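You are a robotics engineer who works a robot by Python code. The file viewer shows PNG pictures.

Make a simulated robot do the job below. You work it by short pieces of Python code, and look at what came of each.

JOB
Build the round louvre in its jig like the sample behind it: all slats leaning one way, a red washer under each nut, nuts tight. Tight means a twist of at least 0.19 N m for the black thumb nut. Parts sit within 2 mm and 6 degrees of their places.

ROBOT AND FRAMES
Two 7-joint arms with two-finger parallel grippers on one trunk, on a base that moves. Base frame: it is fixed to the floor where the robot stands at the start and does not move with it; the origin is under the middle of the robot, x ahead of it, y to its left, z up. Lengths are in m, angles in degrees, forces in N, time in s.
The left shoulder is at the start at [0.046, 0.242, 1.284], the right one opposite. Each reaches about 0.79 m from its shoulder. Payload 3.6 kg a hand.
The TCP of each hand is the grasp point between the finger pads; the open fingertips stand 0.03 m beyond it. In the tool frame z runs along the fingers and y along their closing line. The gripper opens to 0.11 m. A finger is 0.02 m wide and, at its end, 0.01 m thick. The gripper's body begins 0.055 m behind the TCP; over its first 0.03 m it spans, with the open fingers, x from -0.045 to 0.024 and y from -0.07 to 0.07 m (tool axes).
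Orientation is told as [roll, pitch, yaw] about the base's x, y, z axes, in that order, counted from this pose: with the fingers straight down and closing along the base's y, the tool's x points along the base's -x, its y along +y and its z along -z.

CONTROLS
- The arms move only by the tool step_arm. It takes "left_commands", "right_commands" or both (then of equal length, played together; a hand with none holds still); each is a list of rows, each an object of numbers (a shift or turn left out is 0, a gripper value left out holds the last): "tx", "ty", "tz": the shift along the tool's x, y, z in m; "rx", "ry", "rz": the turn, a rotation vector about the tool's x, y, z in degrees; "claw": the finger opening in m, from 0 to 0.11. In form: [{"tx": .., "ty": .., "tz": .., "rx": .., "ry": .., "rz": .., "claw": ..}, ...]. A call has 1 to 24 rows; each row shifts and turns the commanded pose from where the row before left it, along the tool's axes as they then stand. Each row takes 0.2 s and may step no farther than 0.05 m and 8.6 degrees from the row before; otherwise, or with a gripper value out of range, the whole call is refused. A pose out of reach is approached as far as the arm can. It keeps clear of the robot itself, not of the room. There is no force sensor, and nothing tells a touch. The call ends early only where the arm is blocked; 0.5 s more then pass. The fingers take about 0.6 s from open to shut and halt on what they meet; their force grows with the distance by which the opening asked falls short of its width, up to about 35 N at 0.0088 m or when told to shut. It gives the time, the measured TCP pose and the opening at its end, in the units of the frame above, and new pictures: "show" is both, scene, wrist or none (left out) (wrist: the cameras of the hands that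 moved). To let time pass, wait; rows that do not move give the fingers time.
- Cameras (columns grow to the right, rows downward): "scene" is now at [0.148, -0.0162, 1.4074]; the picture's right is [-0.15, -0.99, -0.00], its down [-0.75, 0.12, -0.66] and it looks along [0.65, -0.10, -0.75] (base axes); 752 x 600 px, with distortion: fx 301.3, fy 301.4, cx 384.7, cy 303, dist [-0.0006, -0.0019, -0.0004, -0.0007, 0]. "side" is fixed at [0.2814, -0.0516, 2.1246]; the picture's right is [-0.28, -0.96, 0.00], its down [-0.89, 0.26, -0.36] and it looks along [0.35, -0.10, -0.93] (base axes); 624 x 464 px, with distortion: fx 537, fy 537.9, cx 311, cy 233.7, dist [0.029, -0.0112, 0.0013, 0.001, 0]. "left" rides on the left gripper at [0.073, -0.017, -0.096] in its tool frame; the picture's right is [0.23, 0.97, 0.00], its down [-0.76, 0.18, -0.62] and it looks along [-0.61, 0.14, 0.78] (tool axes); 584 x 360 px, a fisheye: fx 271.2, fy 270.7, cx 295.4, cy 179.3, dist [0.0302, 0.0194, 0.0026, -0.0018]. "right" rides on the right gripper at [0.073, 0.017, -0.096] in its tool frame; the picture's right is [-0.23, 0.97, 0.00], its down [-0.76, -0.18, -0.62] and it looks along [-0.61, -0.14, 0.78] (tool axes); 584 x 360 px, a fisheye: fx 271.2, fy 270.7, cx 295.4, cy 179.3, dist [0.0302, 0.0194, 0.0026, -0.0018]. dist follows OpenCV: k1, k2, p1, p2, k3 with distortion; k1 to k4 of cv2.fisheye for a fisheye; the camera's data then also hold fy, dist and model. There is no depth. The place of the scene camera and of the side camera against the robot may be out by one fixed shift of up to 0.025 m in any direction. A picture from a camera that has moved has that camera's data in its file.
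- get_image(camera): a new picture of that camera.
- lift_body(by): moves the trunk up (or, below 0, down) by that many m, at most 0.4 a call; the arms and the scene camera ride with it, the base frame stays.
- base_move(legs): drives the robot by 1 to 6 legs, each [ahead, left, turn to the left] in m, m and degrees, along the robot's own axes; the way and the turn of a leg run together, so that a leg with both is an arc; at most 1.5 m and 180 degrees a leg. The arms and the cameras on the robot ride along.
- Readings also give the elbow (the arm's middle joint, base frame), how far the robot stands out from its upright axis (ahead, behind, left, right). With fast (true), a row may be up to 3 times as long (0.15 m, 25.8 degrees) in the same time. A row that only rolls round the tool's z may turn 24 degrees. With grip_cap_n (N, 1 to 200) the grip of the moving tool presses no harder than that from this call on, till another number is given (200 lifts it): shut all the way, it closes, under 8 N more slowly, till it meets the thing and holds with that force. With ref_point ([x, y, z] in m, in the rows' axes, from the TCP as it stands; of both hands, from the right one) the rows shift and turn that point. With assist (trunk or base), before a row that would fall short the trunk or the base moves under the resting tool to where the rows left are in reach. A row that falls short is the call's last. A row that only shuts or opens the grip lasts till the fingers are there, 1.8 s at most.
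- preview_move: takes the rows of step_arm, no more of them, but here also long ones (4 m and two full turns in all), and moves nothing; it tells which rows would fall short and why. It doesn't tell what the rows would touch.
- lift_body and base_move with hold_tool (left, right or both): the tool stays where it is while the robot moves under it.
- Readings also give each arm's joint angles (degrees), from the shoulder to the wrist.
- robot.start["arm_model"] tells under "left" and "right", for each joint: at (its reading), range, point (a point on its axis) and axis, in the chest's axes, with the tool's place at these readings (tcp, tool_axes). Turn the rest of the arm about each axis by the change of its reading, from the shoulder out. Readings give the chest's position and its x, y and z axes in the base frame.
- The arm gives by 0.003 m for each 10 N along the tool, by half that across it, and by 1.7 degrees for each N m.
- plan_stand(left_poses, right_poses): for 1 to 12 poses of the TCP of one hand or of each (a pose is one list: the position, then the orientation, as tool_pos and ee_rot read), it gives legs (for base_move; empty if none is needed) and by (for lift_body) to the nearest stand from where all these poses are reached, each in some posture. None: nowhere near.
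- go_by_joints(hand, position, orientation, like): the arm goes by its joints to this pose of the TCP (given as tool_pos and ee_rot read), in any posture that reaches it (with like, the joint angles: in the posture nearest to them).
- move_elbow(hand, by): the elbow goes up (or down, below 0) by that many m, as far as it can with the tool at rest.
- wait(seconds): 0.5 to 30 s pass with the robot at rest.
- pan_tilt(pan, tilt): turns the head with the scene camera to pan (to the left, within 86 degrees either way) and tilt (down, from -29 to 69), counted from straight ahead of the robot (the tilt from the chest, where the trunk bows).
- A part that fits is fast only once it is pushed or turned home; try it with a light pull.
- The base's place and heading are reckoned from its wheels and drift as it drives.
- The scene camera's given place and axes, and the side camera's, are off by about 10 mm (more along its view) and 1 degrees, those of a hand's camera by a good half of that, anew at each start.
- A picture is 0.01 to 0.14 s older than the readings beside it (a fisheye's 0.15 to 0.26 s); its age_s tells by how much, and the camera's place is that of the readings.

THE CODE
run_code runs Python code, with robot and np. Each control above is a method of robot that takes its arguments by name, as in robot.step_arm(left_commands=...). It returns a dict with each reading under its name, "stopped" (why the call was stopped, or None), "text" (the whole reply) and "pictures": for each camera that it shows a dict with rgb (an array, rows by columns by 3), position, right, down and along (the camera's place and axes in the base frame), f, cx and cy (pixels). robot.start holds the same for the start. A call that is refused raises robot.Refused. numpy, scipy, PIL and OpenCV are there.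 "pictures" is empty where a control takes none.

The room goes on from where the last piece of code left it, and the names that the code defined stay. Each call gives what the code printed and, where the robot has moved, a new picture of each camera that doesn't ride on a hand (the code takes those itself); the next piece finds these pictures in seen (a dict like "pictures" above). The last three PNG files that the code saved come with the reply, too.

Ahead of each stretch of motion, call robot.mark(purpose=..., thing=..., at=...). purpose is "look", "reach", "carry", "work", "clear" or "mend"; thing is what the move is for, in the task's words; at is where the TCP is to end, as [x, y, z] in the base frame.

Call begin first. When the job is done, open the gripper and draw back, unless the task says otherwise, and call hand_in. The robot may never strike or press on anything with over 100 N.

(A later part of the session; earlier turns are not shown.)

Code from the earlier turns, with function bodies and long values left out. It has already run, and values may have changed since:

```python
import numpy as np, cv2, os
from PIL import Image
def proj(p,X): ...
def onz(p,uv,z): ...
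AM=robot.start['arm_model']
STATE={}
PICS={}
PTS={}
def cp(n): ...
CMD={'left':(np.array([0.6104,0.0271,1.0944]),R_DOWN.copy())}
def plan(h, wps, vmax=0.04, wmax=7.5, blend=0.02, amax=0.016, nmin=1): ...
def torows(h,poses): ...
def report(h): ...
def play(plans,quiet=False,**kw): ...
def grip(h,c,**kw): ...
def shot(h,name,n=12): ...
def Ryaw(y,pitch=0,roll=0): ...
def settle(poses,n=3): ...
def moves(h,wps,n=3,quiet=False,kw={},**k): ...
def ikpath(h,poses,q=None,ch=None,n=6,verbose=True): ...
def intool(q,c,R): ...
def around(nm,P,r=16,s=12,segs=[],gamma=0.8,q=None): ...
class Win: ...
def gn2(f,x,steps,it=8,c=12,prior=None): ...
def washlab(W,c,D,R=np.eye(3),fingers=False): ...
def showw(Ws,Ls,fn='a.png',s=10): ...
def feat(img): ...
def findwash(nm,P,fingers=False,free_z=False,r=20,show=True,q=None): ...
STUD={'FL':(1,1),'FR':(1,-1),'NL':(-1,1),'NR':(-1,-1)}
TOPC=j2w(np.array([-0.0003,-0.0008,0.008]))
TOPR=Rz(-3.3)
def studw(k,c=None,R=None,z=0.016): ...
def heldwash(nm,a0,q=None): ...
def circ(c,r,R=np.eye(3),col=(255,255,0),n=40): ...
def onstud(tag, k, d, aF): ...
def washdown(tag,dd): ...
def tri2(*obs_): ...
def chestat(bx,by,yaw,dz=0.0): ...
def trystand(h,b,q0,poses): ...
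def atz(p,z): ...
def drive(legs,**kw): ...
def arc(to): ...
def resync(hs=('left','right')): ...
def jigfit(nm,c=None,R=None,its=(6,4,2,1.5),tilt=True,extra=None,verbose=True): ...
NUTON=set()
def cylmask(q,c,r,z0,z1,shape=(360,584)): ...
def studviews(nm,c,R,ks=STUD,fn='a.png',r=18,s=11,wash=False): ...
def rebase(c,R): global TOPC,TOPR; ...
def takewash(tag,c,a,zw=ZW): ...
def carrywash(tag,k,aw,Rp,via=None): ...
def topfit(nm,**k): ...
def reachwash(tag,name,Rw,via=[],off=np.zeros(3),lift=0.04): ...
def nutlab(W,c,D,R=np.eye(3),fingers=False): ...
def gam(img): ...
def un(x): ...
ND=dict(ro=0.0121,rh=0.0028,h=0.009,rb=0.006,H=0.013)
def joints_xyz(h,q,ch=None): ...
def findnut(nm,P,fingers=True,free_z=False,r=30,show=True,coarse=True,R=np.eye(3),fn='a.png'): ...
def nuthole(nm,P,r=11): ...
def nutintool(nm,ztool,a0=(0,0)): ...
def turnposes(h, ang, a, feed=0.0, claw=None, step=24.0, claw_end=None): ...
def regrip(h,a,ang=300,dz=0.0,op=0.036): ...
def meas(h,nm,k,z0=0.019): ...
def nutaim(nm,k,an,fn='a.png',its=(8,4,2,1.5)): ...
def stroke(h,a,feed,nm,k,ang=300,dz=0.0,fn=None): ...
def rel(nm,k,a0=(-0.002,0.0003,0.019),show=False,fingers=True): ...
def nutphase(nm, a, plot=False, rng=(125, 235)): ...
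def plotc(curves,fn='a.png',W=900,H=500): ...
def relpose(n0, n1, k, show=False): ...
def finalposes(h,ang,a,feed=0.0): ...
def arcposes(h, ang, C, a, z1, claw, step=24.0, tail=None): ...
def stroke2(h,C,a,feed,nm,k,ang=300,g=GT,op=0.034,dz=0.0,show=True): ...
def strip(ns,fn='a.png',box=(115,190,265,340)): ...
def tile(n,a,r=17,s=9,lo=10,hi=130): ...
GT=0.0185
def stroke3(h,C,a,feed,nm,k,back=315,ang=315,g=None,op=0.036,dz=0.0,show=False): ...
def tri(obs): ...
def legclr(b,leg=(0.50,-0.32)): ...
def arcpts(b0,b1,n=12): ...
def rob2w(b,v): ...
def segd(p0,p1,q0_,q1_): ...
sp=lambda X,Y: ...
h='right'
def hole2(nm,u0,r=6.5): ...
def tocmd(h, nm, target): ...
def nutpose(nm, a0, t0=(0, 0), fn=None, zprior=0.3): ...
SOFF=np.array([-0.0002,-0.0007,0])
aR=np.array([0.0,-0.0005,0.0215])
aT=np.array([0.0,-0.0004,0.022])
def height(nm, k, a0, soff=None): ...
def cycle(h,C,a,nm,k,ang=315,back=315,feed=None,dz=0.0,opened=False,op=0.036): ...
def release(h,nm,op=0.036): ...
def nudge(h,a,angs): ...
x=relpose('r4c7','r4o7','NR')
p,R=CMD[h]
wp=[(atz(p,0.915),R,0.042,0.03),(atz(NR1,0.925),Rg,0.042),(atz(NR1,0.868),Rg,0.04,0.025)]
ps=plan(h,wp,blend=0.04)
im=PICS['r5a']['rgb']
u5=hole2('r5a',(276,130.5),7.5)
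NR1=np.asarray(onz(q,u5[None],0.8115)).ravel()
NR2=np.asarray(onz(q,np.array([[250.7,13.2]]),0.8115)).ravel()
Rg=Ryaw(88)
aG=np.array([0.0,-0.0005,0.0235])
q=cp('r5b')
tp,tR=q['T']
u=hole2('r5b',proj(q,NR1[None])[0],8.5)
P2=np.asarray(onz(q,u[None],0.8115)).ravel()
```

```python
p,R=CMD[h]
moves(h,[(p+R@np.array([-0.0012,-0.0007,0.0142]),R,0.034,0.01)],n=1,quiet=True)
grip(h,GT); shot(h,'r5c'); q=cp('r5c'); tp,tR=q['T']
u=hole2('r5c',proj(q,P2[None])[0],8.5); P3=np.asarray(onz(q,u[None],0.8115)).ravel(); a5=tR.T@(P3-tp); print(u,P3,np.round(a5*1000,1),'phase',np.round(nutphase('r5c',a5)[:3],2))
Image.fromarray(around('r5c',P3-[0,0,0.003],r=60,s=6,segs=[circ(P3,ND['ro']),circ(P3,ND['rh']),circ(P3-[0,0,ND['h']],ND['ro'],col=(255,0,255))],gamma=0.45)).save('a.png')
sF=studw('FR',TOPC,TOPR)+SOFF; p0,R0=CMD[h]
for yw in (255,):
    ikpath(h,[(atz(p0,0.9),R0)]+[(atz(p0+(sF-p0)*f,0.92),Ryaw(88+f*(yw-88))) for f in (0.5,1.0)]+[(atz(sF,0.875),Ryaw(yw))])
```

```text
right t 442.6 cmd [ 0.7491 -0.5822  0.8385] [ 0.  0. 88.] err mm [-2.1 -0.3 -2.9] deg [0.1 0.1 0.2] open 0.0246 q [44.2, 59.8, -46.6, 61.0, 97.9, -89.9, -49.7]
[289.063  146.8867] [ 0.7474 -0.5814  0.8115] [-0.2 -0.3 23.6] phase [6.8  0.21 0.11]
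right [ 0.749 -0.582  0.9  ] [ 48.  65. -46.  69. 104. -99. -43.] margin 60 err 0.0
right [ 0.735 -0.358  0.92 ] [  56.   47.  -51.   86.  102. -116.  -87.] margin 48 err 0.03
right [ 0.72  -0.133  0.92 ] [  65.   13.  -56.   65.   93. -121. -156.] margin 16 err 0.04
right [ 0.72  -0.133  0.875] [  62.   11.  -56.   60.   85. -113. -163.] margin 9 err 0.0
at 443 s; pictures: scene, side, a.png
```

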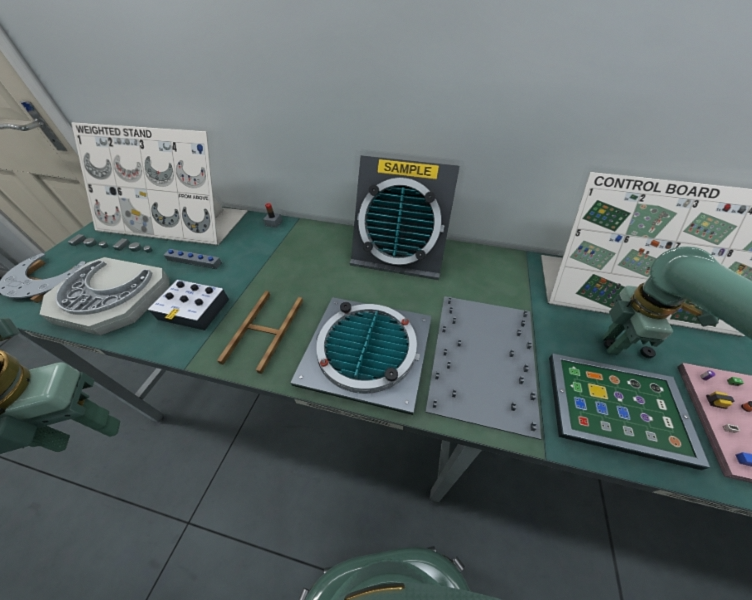

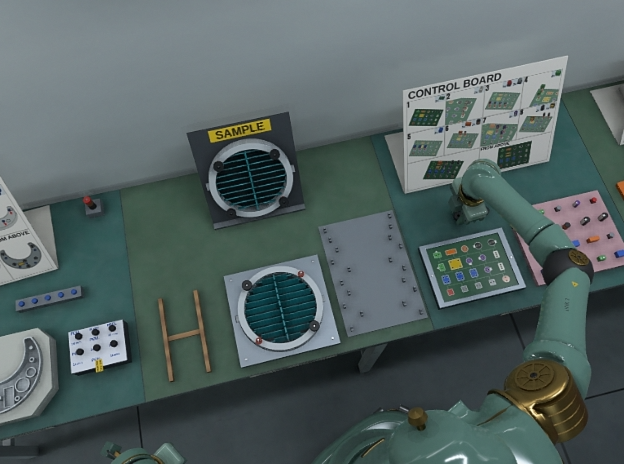

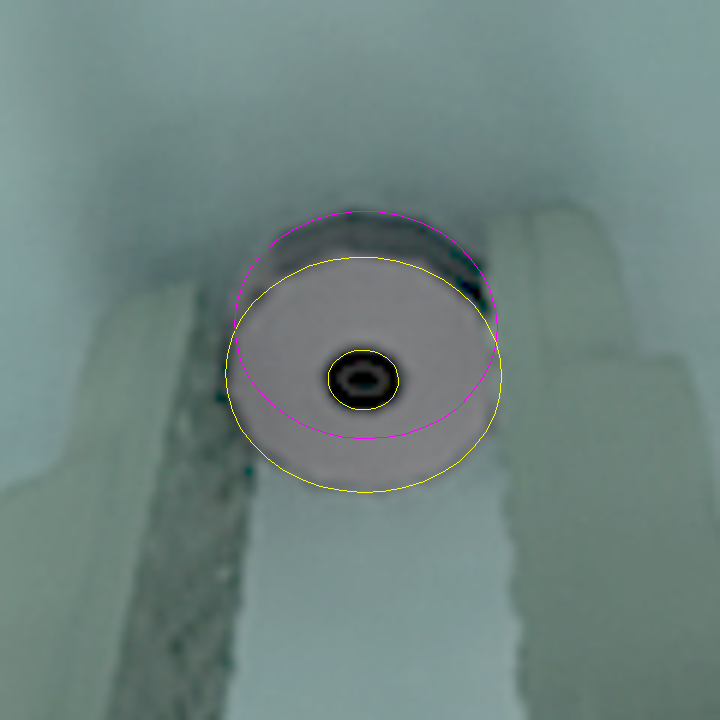

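```python
Rv=Ryaw(250); Ph=sF+[0,0,0.0215]-Rv@a5
robot.mark(purpose='carry',thing='black thumb nut to the far right stud',at=[float(v) for v in Ph-[0,0,0.0145]])
wp=[(atz(p0,0.885)+[0,0.005,0],R0,None,0.03)]+[(atz(p0+(Ph-p0)*f,0.92),Ryaw(88+f*162)) for f in (0.2,0.55,0.97)]+[(Ph,Rv,None,0.02)]
ps=plan(h,wp,vmax=0.04,wmax=16,blend=0.03); print(len(ps),robot.preview_move(right_commands=torows(h,ps[:24]))['text'][:300])
play({h:settle(ps,4)},fast=True)
shot(h,'r5d'); print(hole2('r5d',(289,146.9),8.5))
d,ct,Rt=nutaim('r5d','FR',a5,its=(8,4,2,1.5)); print(np.round((d+SOFF)*1000,2))
im=PICS['r5d']['rgb']; Image.fromarray((255*(im/255.)**0.6).astype(np.uint8)).resize((1168,720),Image.BICUBIC).save('b.png')
```

```text
16 every row is in reach
right t 446.7 cmd [ 0.7207 -0.1327  0.8901] [   0.    0. -110.] err mm [-0.6  0.7 -1.3] deg [0.32 0.31 0.4 ] open 0.0246 q [62.5, 12.1, -55.6, 62.4, 88.1, -116.1, -155.3]
[288.8187 146.7866]
n [132] holes [[0, 0, 0, 0]] med 0.089 c [ 0.6564 -0.0567  0.8297] rpy [ 0.    0.   -4.57] {}
stud tip - nut top [  0.23   0.84 -19.46]
[  0.03   0.14 -19.46]
at 447 s; pictures: scene, side, a.png, b.png
```

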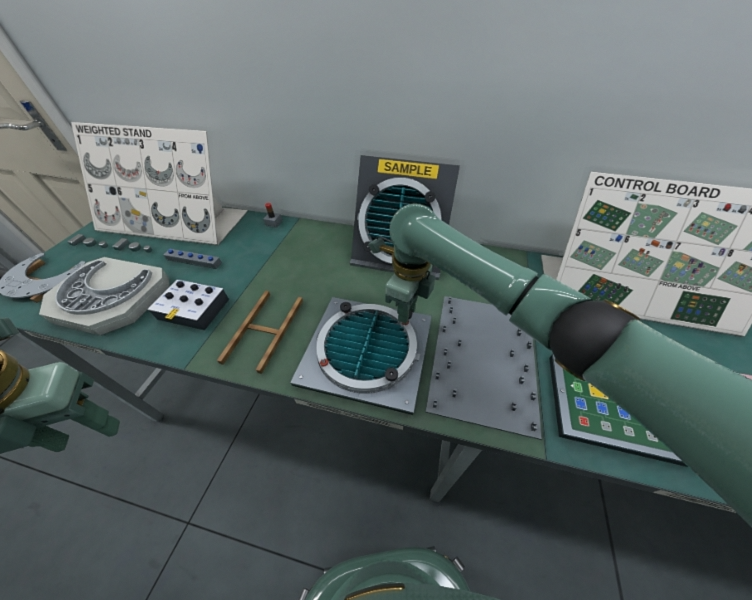

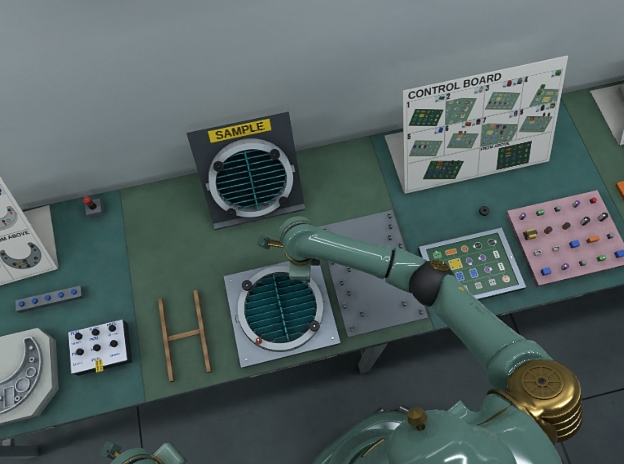

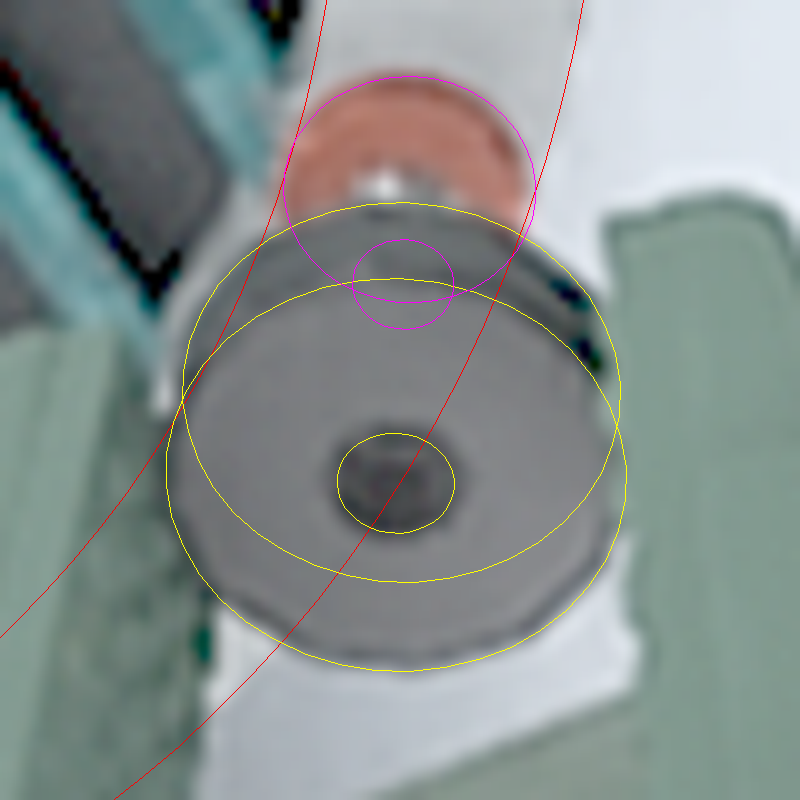

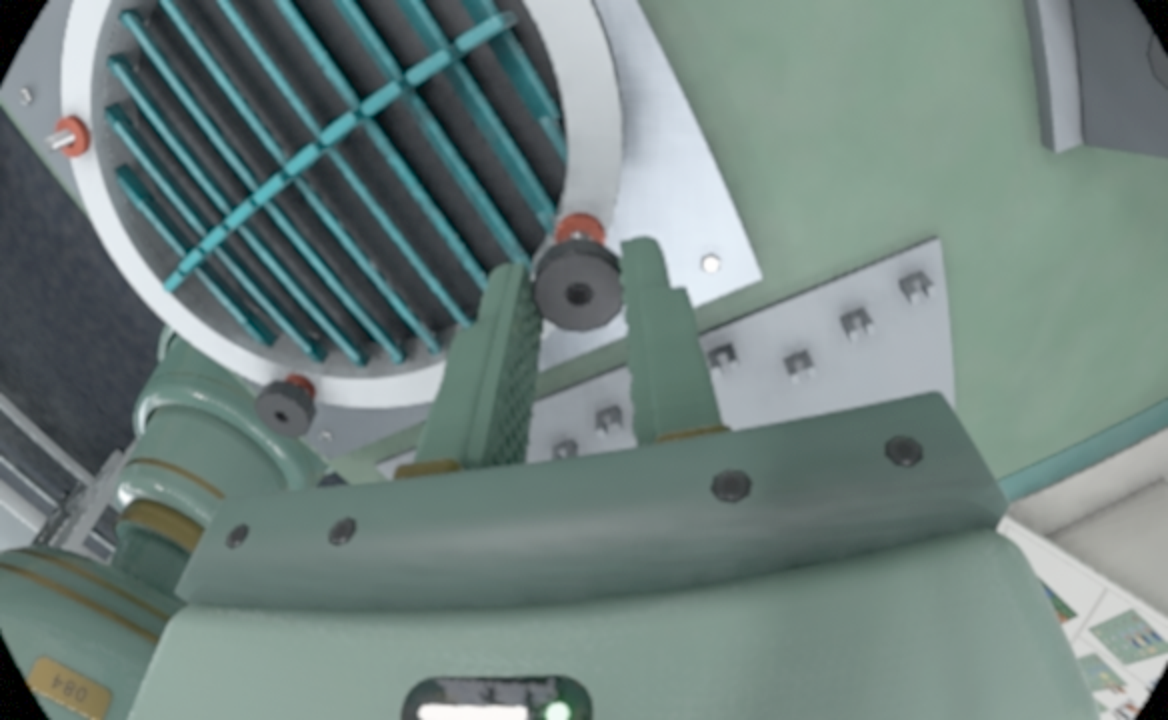

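```python
p,R=CMD[h]
moves(h,[(p+[-0.0002,0.0006,-0.004],R,None,0.004),(p+[-0.0002,0.0006,-0.0131],R,None,0.003)],n=3,blend=0.002)
shot(h,'r5e'); print(hole2('r5e',(289,146.9),8.5))
d,ct,Rt=nutaim('r5e','FR',a5,its=(4,2,1.5))
```

```text
right t 448.4 cmd [ 0.7205 -0.1321  0.877 ] [   0.    0. -110.] err mm [-1.6  1.  -1.2] deg [0.16 0.15 0.2 ] open 0.0246 q [61.7, 11.5, -55.9, 60.9, 86.0, -113.8, -157.0]
[288.8041 146.7016]
n [132] holes [[0, 0, 0, 0]] med 0.078 c [ 0.6559 -0.0566  0.8288] rpy [ 0.    0.   -4.91] {}
stud tip - nut top [ 0.2  -0.12 -7.78]
at 448 s; pictures: scene, side, a.png
```

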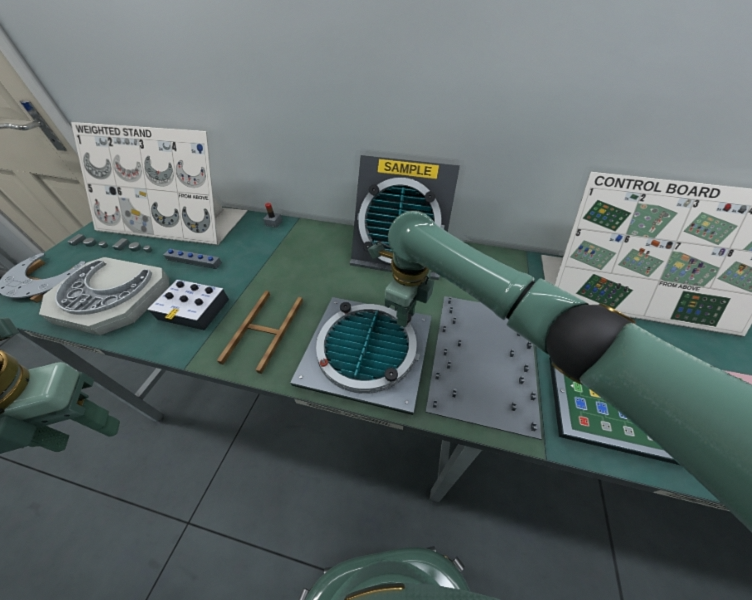

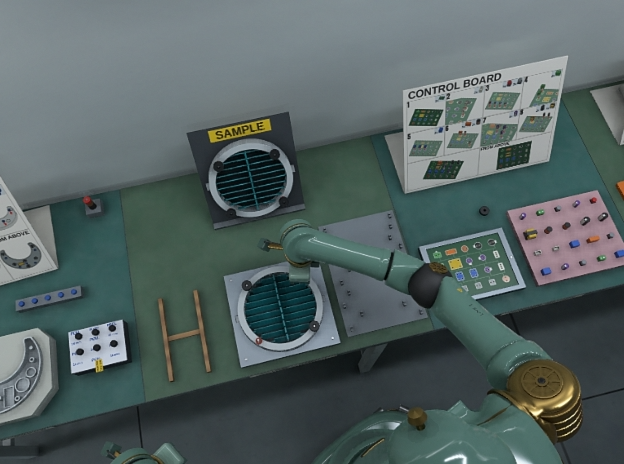

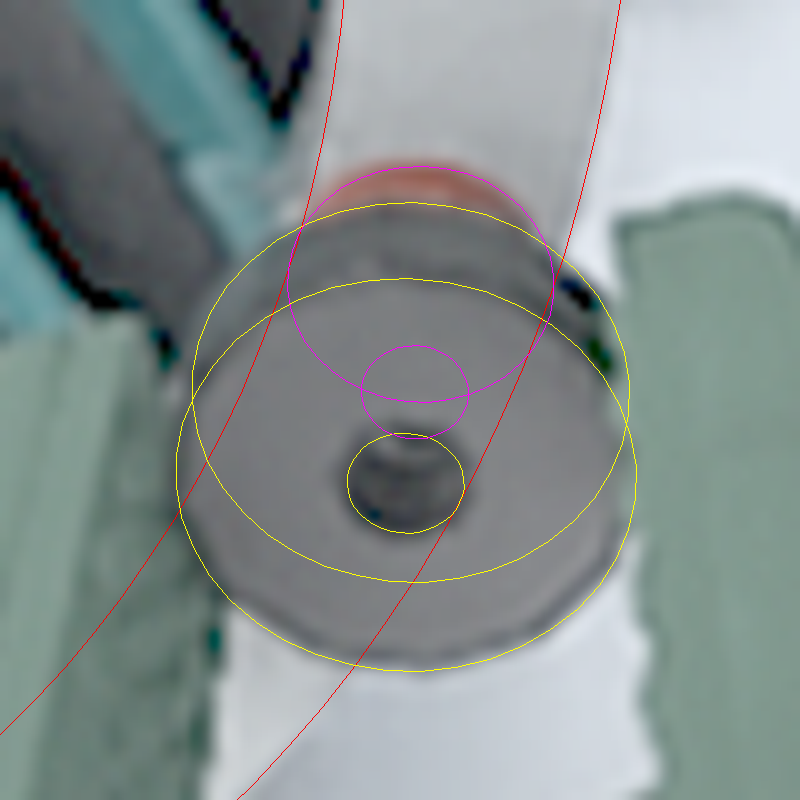

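```python
p,R=CMD[h]; CFR=(p+R@aT)[:2]-[0.0004,0]; print(CFR)
robot.mark(purpose='work',thing='black thumb nut on the far right stud',at=[float(v) for v in p])
play({h:arcposes(h,315,CFR,aT,p[2]-0.0012,GT)},fast=True)
release(h,'r5o1'); report(h); Z0=np.zeros(3)
def height(nm,k,a0,soff=None):
    soff=SOFF if soff is None else soff
    import io,contextlib
    with contextlib.redirect_stdout(io.StringIO()): a2,d,c_=rel(nm,k,a0=a0)
    q=cp(nm); r_=(c_-q['position']); r_/=-r_[2]; dd=d+soff
    s=dd[:2]@r_[:2]/(r_[:2]@r_[:2]); a3=a2+q['T'][1].T@(r_*s)
    ph=nutphase(nm,a3)
    print('   ->',nm,'tip-top',round((dd[2]+s)*1000,2),'side',round(float(np.linalg.norm(dd[:2]-s*r_[:2]))*1000,2),'in tool',np.round(a3*1000,1),'phase',np.round(ph[:3],2),'open',PICS[nm]['open'])
    return dd[2]+s,a3,ph[0]
height('r5e','FR',aR,Z0); z_,a3,ph=height('r5o1','FR',aR,Z0)
Image.fromarray(np.hstack([tile('r5e',a5*1000,r=30,s=5,hi=160),tile('r5o1',a3*1000,r=30,s=5,hi=160)])).save('a.png')
```

```text
[ 0.7197 -0.132 ]
right t 451.8 cmd [ 0.7201 -0.1318  0.8758] [  0.   0. -65.] err mm [-0.4  0.5  0.5] deg [0.31 0.04 0.2 ] open 0.0246 q [55.0, 5.4, -38.7, 60.7, 74.5, -122.8, 155.7]
right t 452.5 cmd [ 0.7201 -0.1318  0.8758] [  0.   0. -65.] err mm [-2.6 -0.4 -1.2] deg [0.31 0.04 0.1 ] open 0.0355 q [54.7, 5.4, -38.8, 61.1, 74.4, -122.8, 155.9]
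   -> r5e tip-top -8.0 side 0.39 in tool [-0.1 -0.4 23.3] phase [5.55 0.14 0.05] open 0.0246
   -> r5o1 tip-top -6.23 side 0.36 in tool [-1.6  1.6 22.1] phase [2.6  0.14 0.04] open 0.0355
at 452 s; pictures: scene, side, a.png
```

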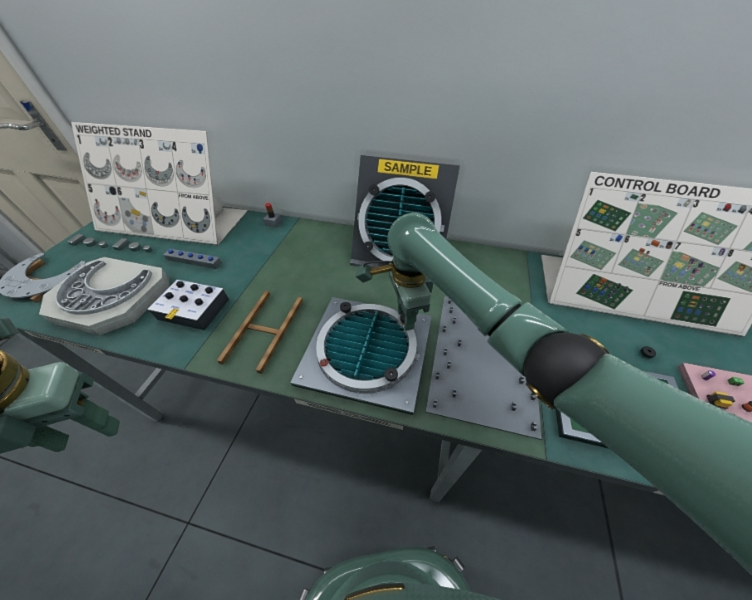

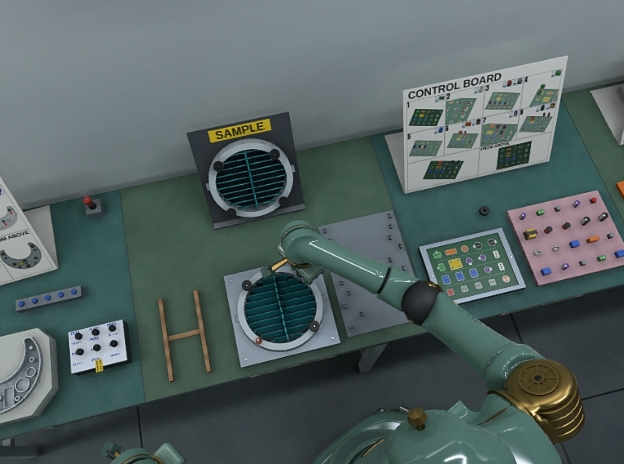

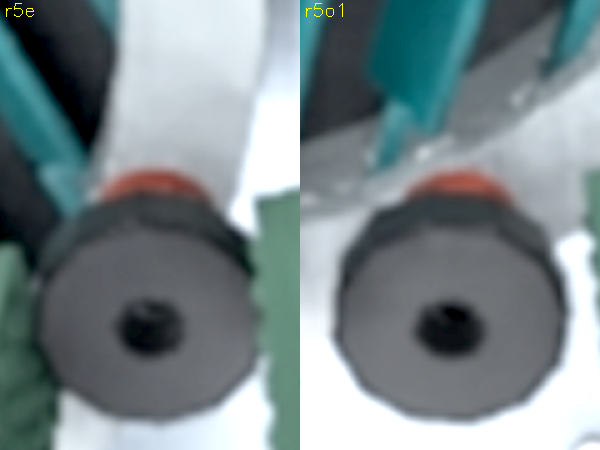

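```python
CFR=CFR+[0.0014,-0.0003]
for i in (2,3,4):
    cycle(h,CFR,aT,'r5c%d'%i,'FR',ang=322,back=317 if i==2 else 322,dz=0.0003 if i==2 else 0.0)
    release(h,'r5o%d'%i); height('r5c%ds'%i,'FR',aR,Z0); z_,a3,ph=height('r5o%d'%i,'FR',aR,Z0)
    if abs(a3[0])>0.004 or abs(a3[1])>0.0035: break
import io,contextlib
def tiles(ns,k,fn='a.png',**kw):
    with contextlib.redirect_stdout(io.StringIO()): T_=[tile(n,rel(n,k,a0=aR)[0]*1000,**kw) for n in ns if n in PICS]
    Image.fromarray(np.hstack(T_)).save(fn)
tiles(['r5o1','r5o2','r5o3','r5o4'],'FR')
```

```text
right t 460.7 cmd [ 0.7215 -0.1322  0.8752] [  0.   0. -70.] err mm [-1.9 -0.8 -1.5] deg [0.03 0.22 0.  ] open 0.0242 q [55.2, 5.4, -39.1, 60.0, 74.4, -122.2, 160.3]
   -> r5c2s tip-top -7.36 side 0.35 in tool [ 0.4 -0.2 21.5] phase [-10.42   0.18   0.07] open 0.025
   -> r5o2 tip-top -5.74 side 0.49 in tool [-0.5  0.5 21.4] phase [-10.93   0.15   0.06] open 0.0356
right t 469.3 cmd [ 0.7215 -0.1322  0.8743] [  0.   0. -70.] err mm [-2.   0.9 -2. ] deg [0.44 0.26 0.  ] open 0.0249 q [54.8, 5.3, -38.7, 60.4, 74.0, -122.1, 160.1]
   -> r5c3s tip-top -6.55 side 0.27 in tool [ 0.1 -0.2 20.7] phase [10.71  0.12  0.07] open 0.0248
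   -> r5o3 tip-top -4.71 side 0.48 in tool [-0.6  0.4 22.2] phase [10.49  0.17  0.05] open 0.0359
right t 477.7 cmd [ 0.7215 -0.1322  0.8734] [  0.   0. -70.] err mm [-2.7  0.5 -1.3] deg [ 0.15  0.16 -0.1 ] open 0.0252 q [55.0, 5.3, -39.0, 60.0, 73.9, -121.8, 160.1]
   -> r5c4s tip-top -5.16 side 0.2 in tool [-0.  -0.2 21.9] phase [3.71 0.15 0.1 ] open 0.0252
   -> r5o4 tip-top -3.84 side 0.44 in tool [-0.4  0.6 21.4] phase [1.35 0.16 0.04] open 0.0359
at 478 s; pictures: scene, side, a.png
```

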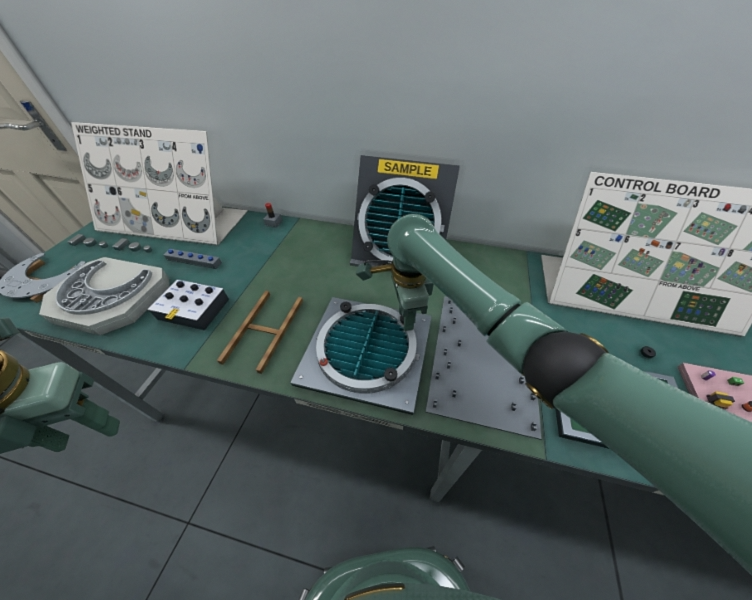

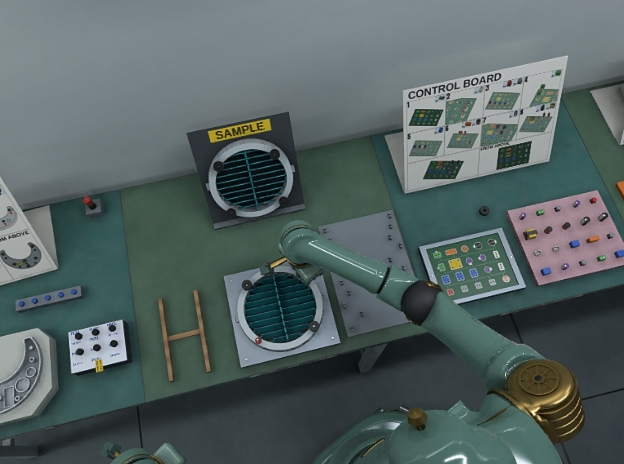

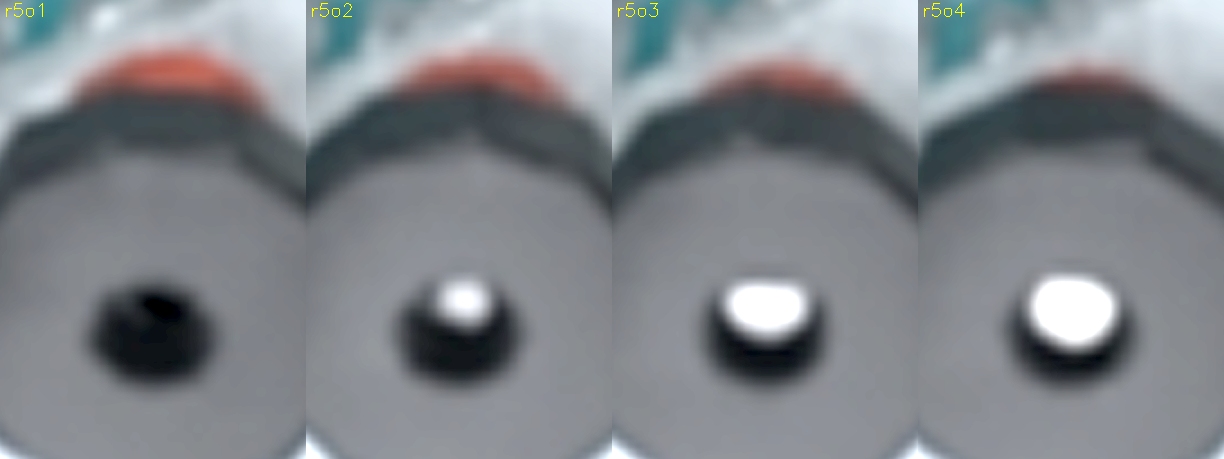

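```python
z=CMD[h][0][2]
play({h:arcposes(h,-322,CFR,aT,z,0.036)},quiet=True,fast=True)
grip(h,GT); shot(h,'r5c5s'); height('r5c5s','FR',aR,Z0)
ps=arcposes(h,322,CFR,aT,z-0.0006,GT,step=24,tail=[6,3,1])
play({h:ps+[ps[-1]]*2},fast=True); shot(h,'r5c5'); height('r5c5','FR',aR,Z0)
tiles(['r5o3','r5o4','r5c5s','r5c5'],'FR')
```

```text
right t 482.7 cmd [ 0.7215 -0.1324  0.8734] [   0.    0. -108.] err mm [-2.5  0.7 -2.7] deg [-0.1   0.03  0.3 ] open 0.0245 q [61.3, 11.2, -56.0, 60.2, 85.0, -112.9, -159.7]
   -> r5c5s tip-top -4.58 side 0.41 in tool [ 0.6 -0.3 21.1] phase [-6.3   0.13  0.1 ] open 0.0245
right t 486.6 cmd [ 0.7215 -0.1322  0.8728] [  0.   0. -70.] err mm [-2.5  1.2 -2.1] deg [ 0.32  0.01 -0.4 ] open 0.024 q [55.1, 5.7, -40.1, 60.0, 74.4, -120.8, 160.4]
   -> r5c5 tip-top -3.6 side 0.65 in tool [-1.3  0.  22.1] phase [-1.14  0.19  0.08] open 0.024
at 487 s; pictures: scene, side, a.png
```

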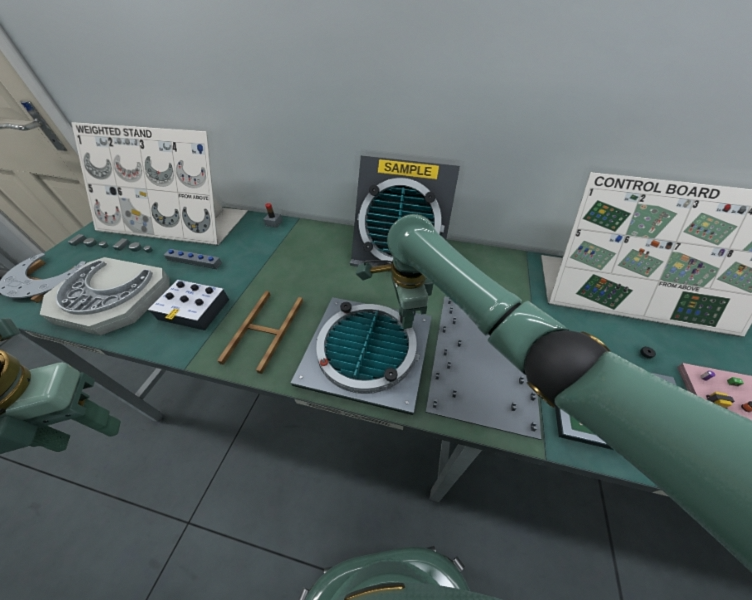

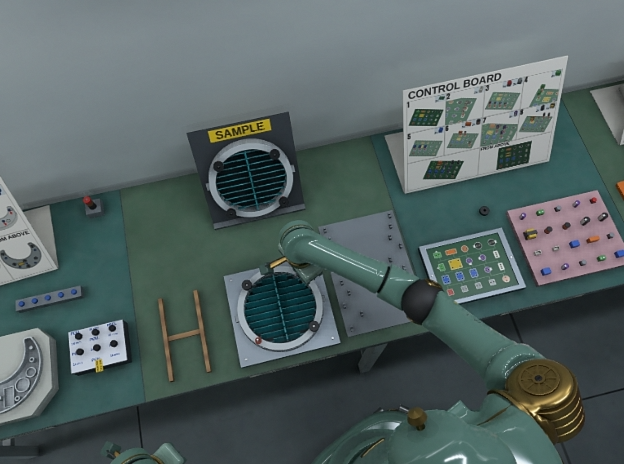

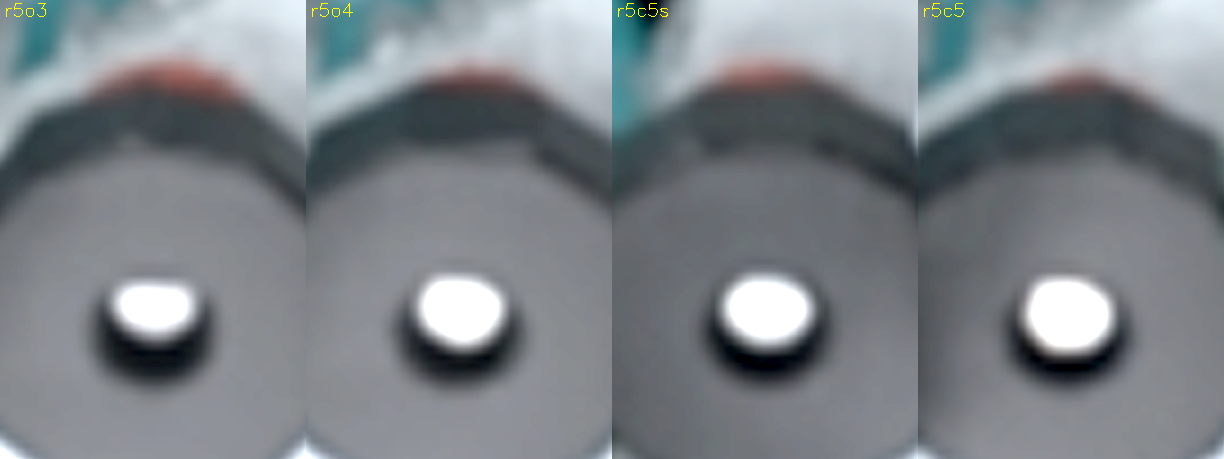

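```python
print(STATE["right joints allow a turn about the tool's z of"])
pv=robot.preview_move(right_commands=[{'rz':5},{'rz':3},{'rz':1.5}]); print(pv['text'])
if 'every row' in pv['text']:
    nudge(h,aT,(5,8,9.5)); shot(h,'r5c6'); height('r5c6','FR',aR,Z0)
    robot.mark(purpose='clear',thing='black thumb nut on the far right stud',at=[float(v) for v in CMD[h][0]])
    release(h,'r5o6',0.04); report(h); x=relpose('r5c6','r5o6','FR'); print('twist',x[5]/1.7); height('r5o6','FR',aR,Z0)
```

```text
[10.0, -330.0]
every row is in reach
right t 487.7 cmd [ 0.7215 -0.1322  0.8728] [  0.    0.  -79.5] err mm [-2.3  1.1 -2. ] deg [0.57 0.21 0.3 ] open 0.024 q [54.9, 5.3, -39.0, 59.7, 73.8, -121.2, 168.7]
   -> r5c6 tip-top -3.74 side 0.57 in tool [-1.2 -0.  22.1] phase [-11.18   0.07   0.12] open 0.024
right t 488.3 cmd [ 0.7215 -0.1322  0.8728] [  0.    0.  -79.5] err mm [-3.2 -0.9 -1.5] deg [-0.02  0.1  -0.1 ] open 0.0396 q [54.8, 5.2, -39.1, 59.9, 73.7, -121.6, 169.5]
r5c6 -> r5o6 shift mm [-1.56 -0.79  0.71] turn deg [-0.021 -0.436  0.685] n 25915 rms 3.55
twist 0.4031863533635091
   -> r5o6 tip-top -4.05 side 0.82 in tool [ 0.6  0.6 20.9] phase [-13.07   0.16   0.06] open 0.0396
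at 488 s; pictures: scene, side
```

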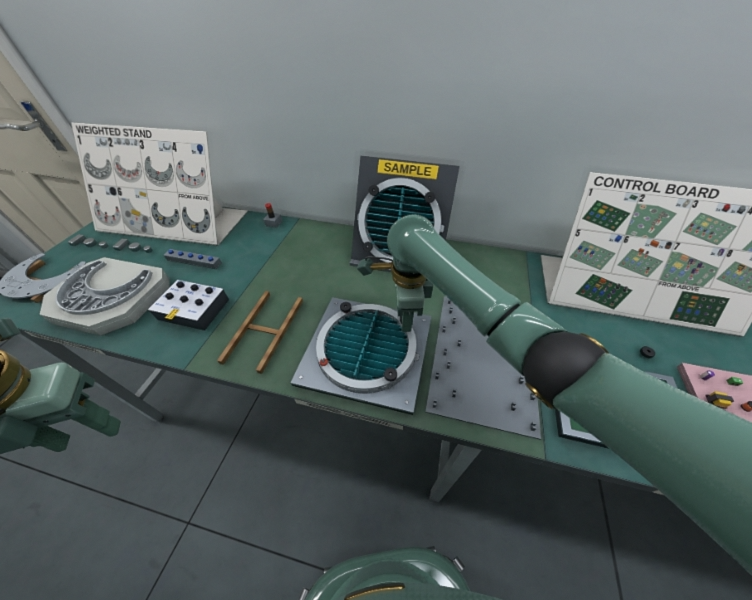

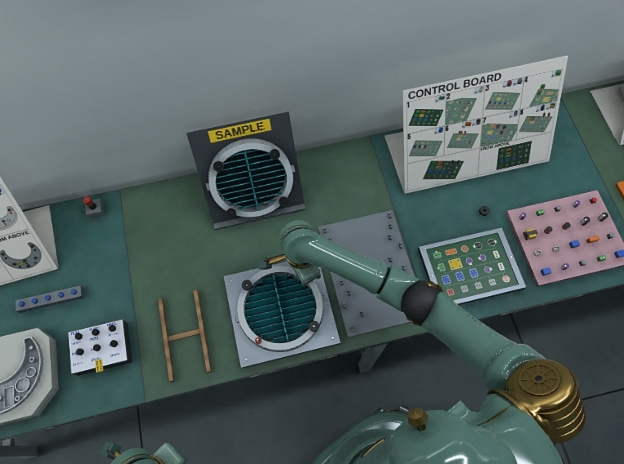

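```python
NUTON.add('FR')
q=cp('r5a'); print('board edge',onz(q,np.array([[728/2,20/2],[740/2,200/2]]),0.815),onz(q,np.array([[718/2,20/2]]),0.7985))
q=cp('r4f'); print('corners',onz(q,np.array([[345/2,385/2],[338/2,350/2]]),0.815))
robot.mark(purpose='reach',thing='last black thumb nut',at=[float(NR2[0]),float(NR2[1]),0.835])
p,R=CMD[h]; Rg=Ryaw(88); Pg=NR2-Rg@aG+[0.0017,0,0.003]
wp=[(atz(p,0.912),R,0.042,0.03)]+[(atz(p+(Pg-p)*f,0.925),Ryaw(-79.5+f*167.5),0.042) for f in (0.15,0.55,0.97)]+[(Pg+[0,0,0.022],Rg,0.038,0.02)]
ikpath(h,[(w[0],w[1]) for w in wp]+[(Pg,Rg)])
ps=plan(h,wp,wmax=16,blend=0.03); print(len(ps),robot.preview_move(right_commands=torows(h,ps[:24]))['text'][:300])
```

```text
board edge [[ 0.6823 -0.6416  0.815 ]
 [ 0.6872 -0.59    0.815 ]] [[ 0.6815 -0.6404  0.7985]]
corners [[ 0.7123 -0.7005  0.815 ]
 [ 0.682  -0.6736  0.815 ]]
right [ 0.722 -0.132  0.912] [  52.   -4.  -18.   64.   64. -140.  170.] margin 2 err 0.06
right [ 0.724 -0.211  0.925] [  46.    3.  -13.   78.   79. -157.  153.] margin 5 err 0.01
right [ 0.732 -0.419  0.925] [  36.   26.    0.   88.   98. -162.   76.] margin 2 err 0.02
right [ 0.74  -0.638  0.925] [  35.   41.   19.   66.   78. -139.  -43.] margin 2 err 0.01
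right [ 0.74  -0.654  0.86 ] [  34.   42.   14.   54.   67. -118.  -63.] margin 28 err 0.01
right [ 0.74  -0.654  0.838] [  34.   41.   13.   50.   64. -112.  -67.] margin 47 err 0.06
20 every row is in reach
at 488 s; pictures: scene, side
```

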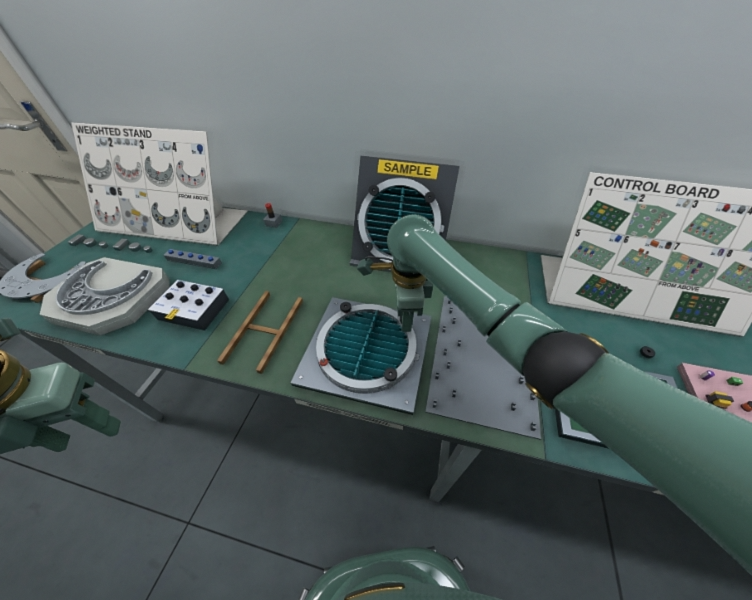

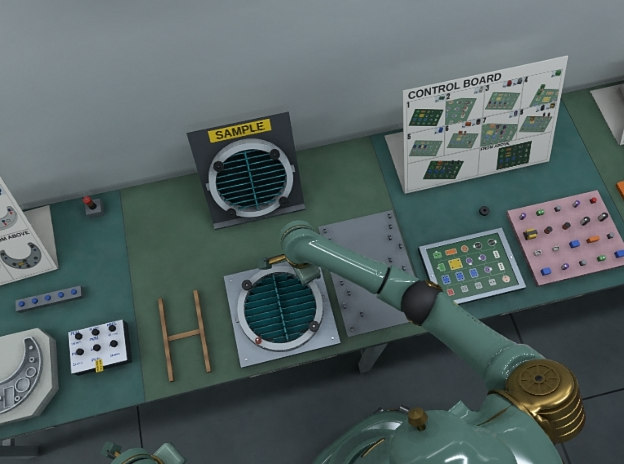

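```python
wp=[(atz(p,0.91),Ryaw(-50),0.042,0.025)]+[(atz(p+(Pg-p)*f,0.922),Ryaw(-50+f*138/0.97),0.042) for f in (0.15,0.55,0.97)]+[(Pg+[0,0,0.02],Rg,0.038,0.02)]
qq=ikpath(h,[(w[0],w[1]) for w in wp]+[(Pg,Rg)]); print(STATE['right_elbow'],joints_xyz(h,qq)[3])
ps=plan(h,wp,wmax=16,blend=0.03); print(len(ps),robot.preview_move(right_commands=torows(h,ps[:24]))['text'][:300])
play({h:settle(ps,4)},fast=True); print(STATE['right_elbow'])
shot(h,'r6a'); q=cp('r6a'); tp,tR=q['T']; u0=proj(q,NR2[None])[0]
u6=hole2('r6a',u0,8.5); P2=np.asarray(onz(q,u6[None],0.8115)).ravel(); print(u0,u6,P2,np.round(tR.T@(P2-tp)*1000,1))
print('phase',np.round(nutphase('r6a',tR.T@(P2-tp))[:3],2))
Image.fromarray(around('r6a',P2-[0,0,0.003],r=90,s=5,segs=[circ(P2,ND['ro']),circ(P2,ND['rh']),circ(P2-[0,0,ND['h']],ND['ro'],col=(255,0,255))],gamma=0.45)).save('a.png')
```

```text
right [ 0.722 -0.132  0.91 ] [  58.    7.  -40.   64.   82. -129.  147.] margin 7 err 0.1
right [ 0.724 -0.211  0.922] [  53.   19.  -37.   77.   92. -137.  129.] margin 27 err 0.0
right [ 0.732 -0.419  0.922] [  38.   40.  -18.   87.   99. -138.   55.] margin 25 err 0.02
right [ 0.74  -0.638  0.922] [  33.   50.    5.   65.   88. -129.  -46.] margin 26 err 0.06
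right [ 0.74  -0.654  0.858] [  33.   47.    4.   54.   76. -113.  -61.] margin 38 err 0.01
right [ 0.74  -0.654  0.838] [  34.   46.    3.   50.   73. -108.  -65.] margin 48 err 0.05
[0.5133, -0.3373, 1.0454] [ 0.4622 -0.5798  1.057 ]
20 every row is in reach
right t 493.2 cmd [ 0.7405 -0.6541  0.858 ] [ 0.  0. 88.] err mm [-3.9  0.7 -3.9] deg [-0.09  0.4   0.1 ] open 0.0386 q [31.6, 48.0, 2.5, 55.1, 77.4, -112.4, -60.1]
[0.4593, -0.5905, 1.06]
[285.2305 128.4083] [284.4466 129.0422] [ 0.7399 -0.6539  0.8115] [ 1.1 -3.3 42.9]
phase [14.63  0.13  0.11]
at 493 s; pictures: scene, side, a.png
```

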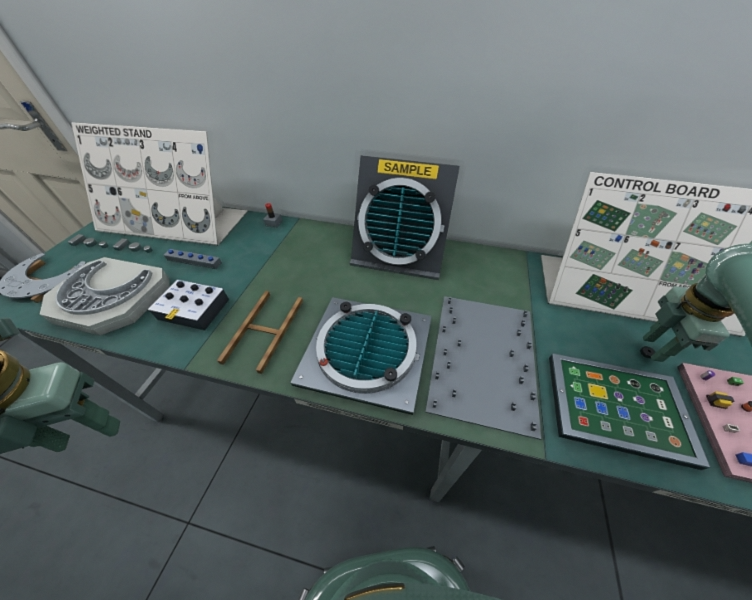

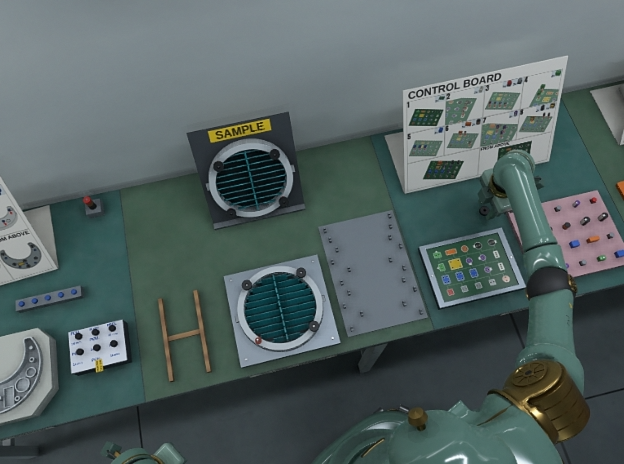

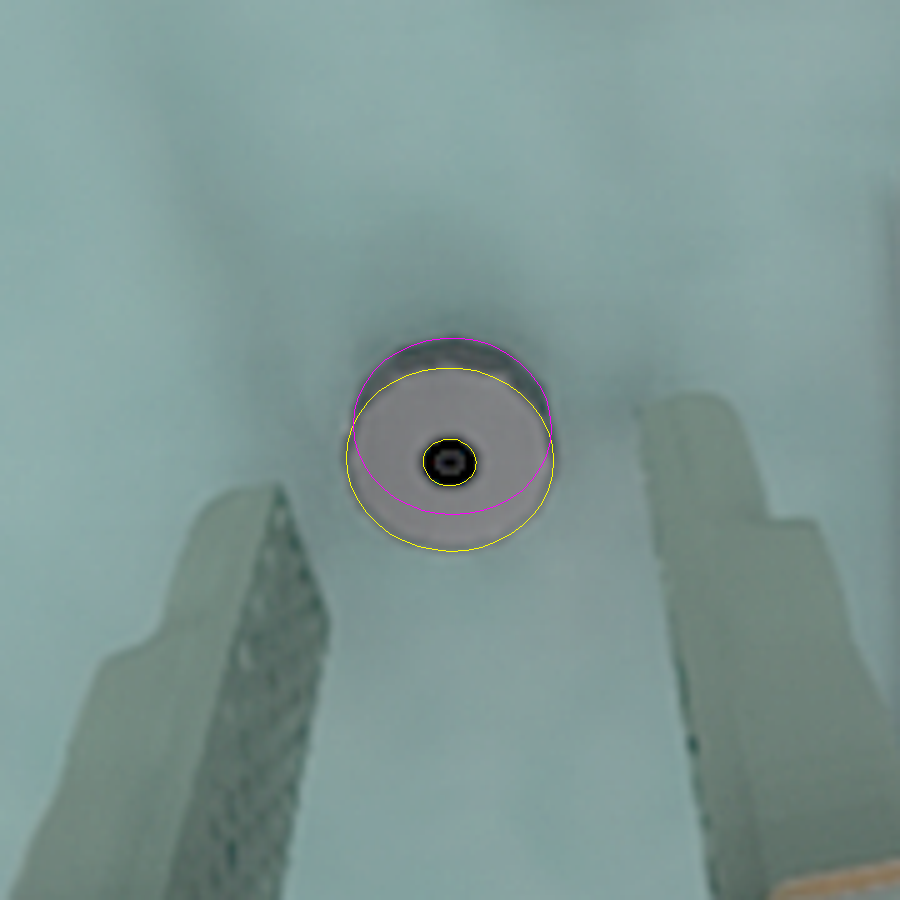

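```python
p,R=CMD[h]
moves(h,[(p+R@np.array([0.001,-0.0026,0.008]),R,0.037,0.008),(p+R@np.array([0.0011,-0.0028,0.0193]),R,0.034,0.008)],n=1,quiet=True,blend=0.004)
grip(h,GT); shot(h,'r6c'); q=cp('r6c'); tp,tR=q['T']
u=hole2('r6c',proj(q,P2[None])[0],8.5); P3=np.asarray(onz(q,u[None],0.8115)).ravel(); a6=tR.T@(P3-tp); print(u,P3,np.round(a6*1000,1),'phase',np.round(nutphase('r6c',a6)[:3],2))
Image.fromarray(around('r6c',P3-[0,0,0.003],r=60,s=6,segs=[circ(P3,ND['ro']),circ(P3,ND['rh']),circ(P3-[0,0,ND['h']],ND['ro'],col=(255,0,255))],gamma=0.45)).save('a.png')
sL=studw('NL',TOPC,TOPR); p0,R0=CMD[h]
for yw in (275,):
    ikpath(h,[(atz(p0,0.9),R0)]+[(atz(p0+(sL-p0)*f,0.92),Ryaw(88+f*(yw-88))) for f in (0.25,0.5,0.75,1.0)]+[(atz(sL,0.875),Ryaw(yw))])
print(CMD['left'][0],AM['right']['range'])
```

```text
right t 495.3 cmd [ 0.7433 -0.6553  0.8387] [ 0.  0. 88.] err mm [-2.9  1.5 -3.9] deg [-0.08  0.6   0.2 ] open 0.0241 q [33.9, 46.8, 0.6, 49.2, 73.7, -107.1, -64.9]
[289.1755 148.5123] [ 0.7403 -0.6529  0.8115] [-1.  -0.4 23.2] phase [13.75  0.17  0.08]
right [ 0.743 -0.655  0.9  ] [  34.   50.    4.   59.   83. -121.  -54.] margin 43 err 0.0
right [ 0.706 -0.487  0.92 ] [  27.   46.   -6.   93.  101. -139.  -57.] margin 25 err 0.04
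right [ 0.669 -0.318  0.92 ] [  36.   33.  -25.  102.  106. -150.  -71.] margin 14 err 0.01
right [ 0.632 -0.15   0.92 ] [  43.    9.  -36.   93.  102. -161.  -98.] margin 3 err 0.05
right [0.595 0.019 0.92 ] [  54.  -16.  -42.   62.   73. -136. -159.] margin 2 err 0.1
right [0.595 0.019 0.875] [  53.  -15.  -45.   56.   66. -123. -168.] margin 4 err 0.0
[0.3738 0.2593 0.9784] [[-66.0, 170.0], [-23.0, 147.0], [-147.0, 147.0], [2.0, 144.0], [-164.0, 164.0], [-164.0, 164.0], [-172.0, 172.0]]
at 495 s; pictures: scene, side, a.png
```

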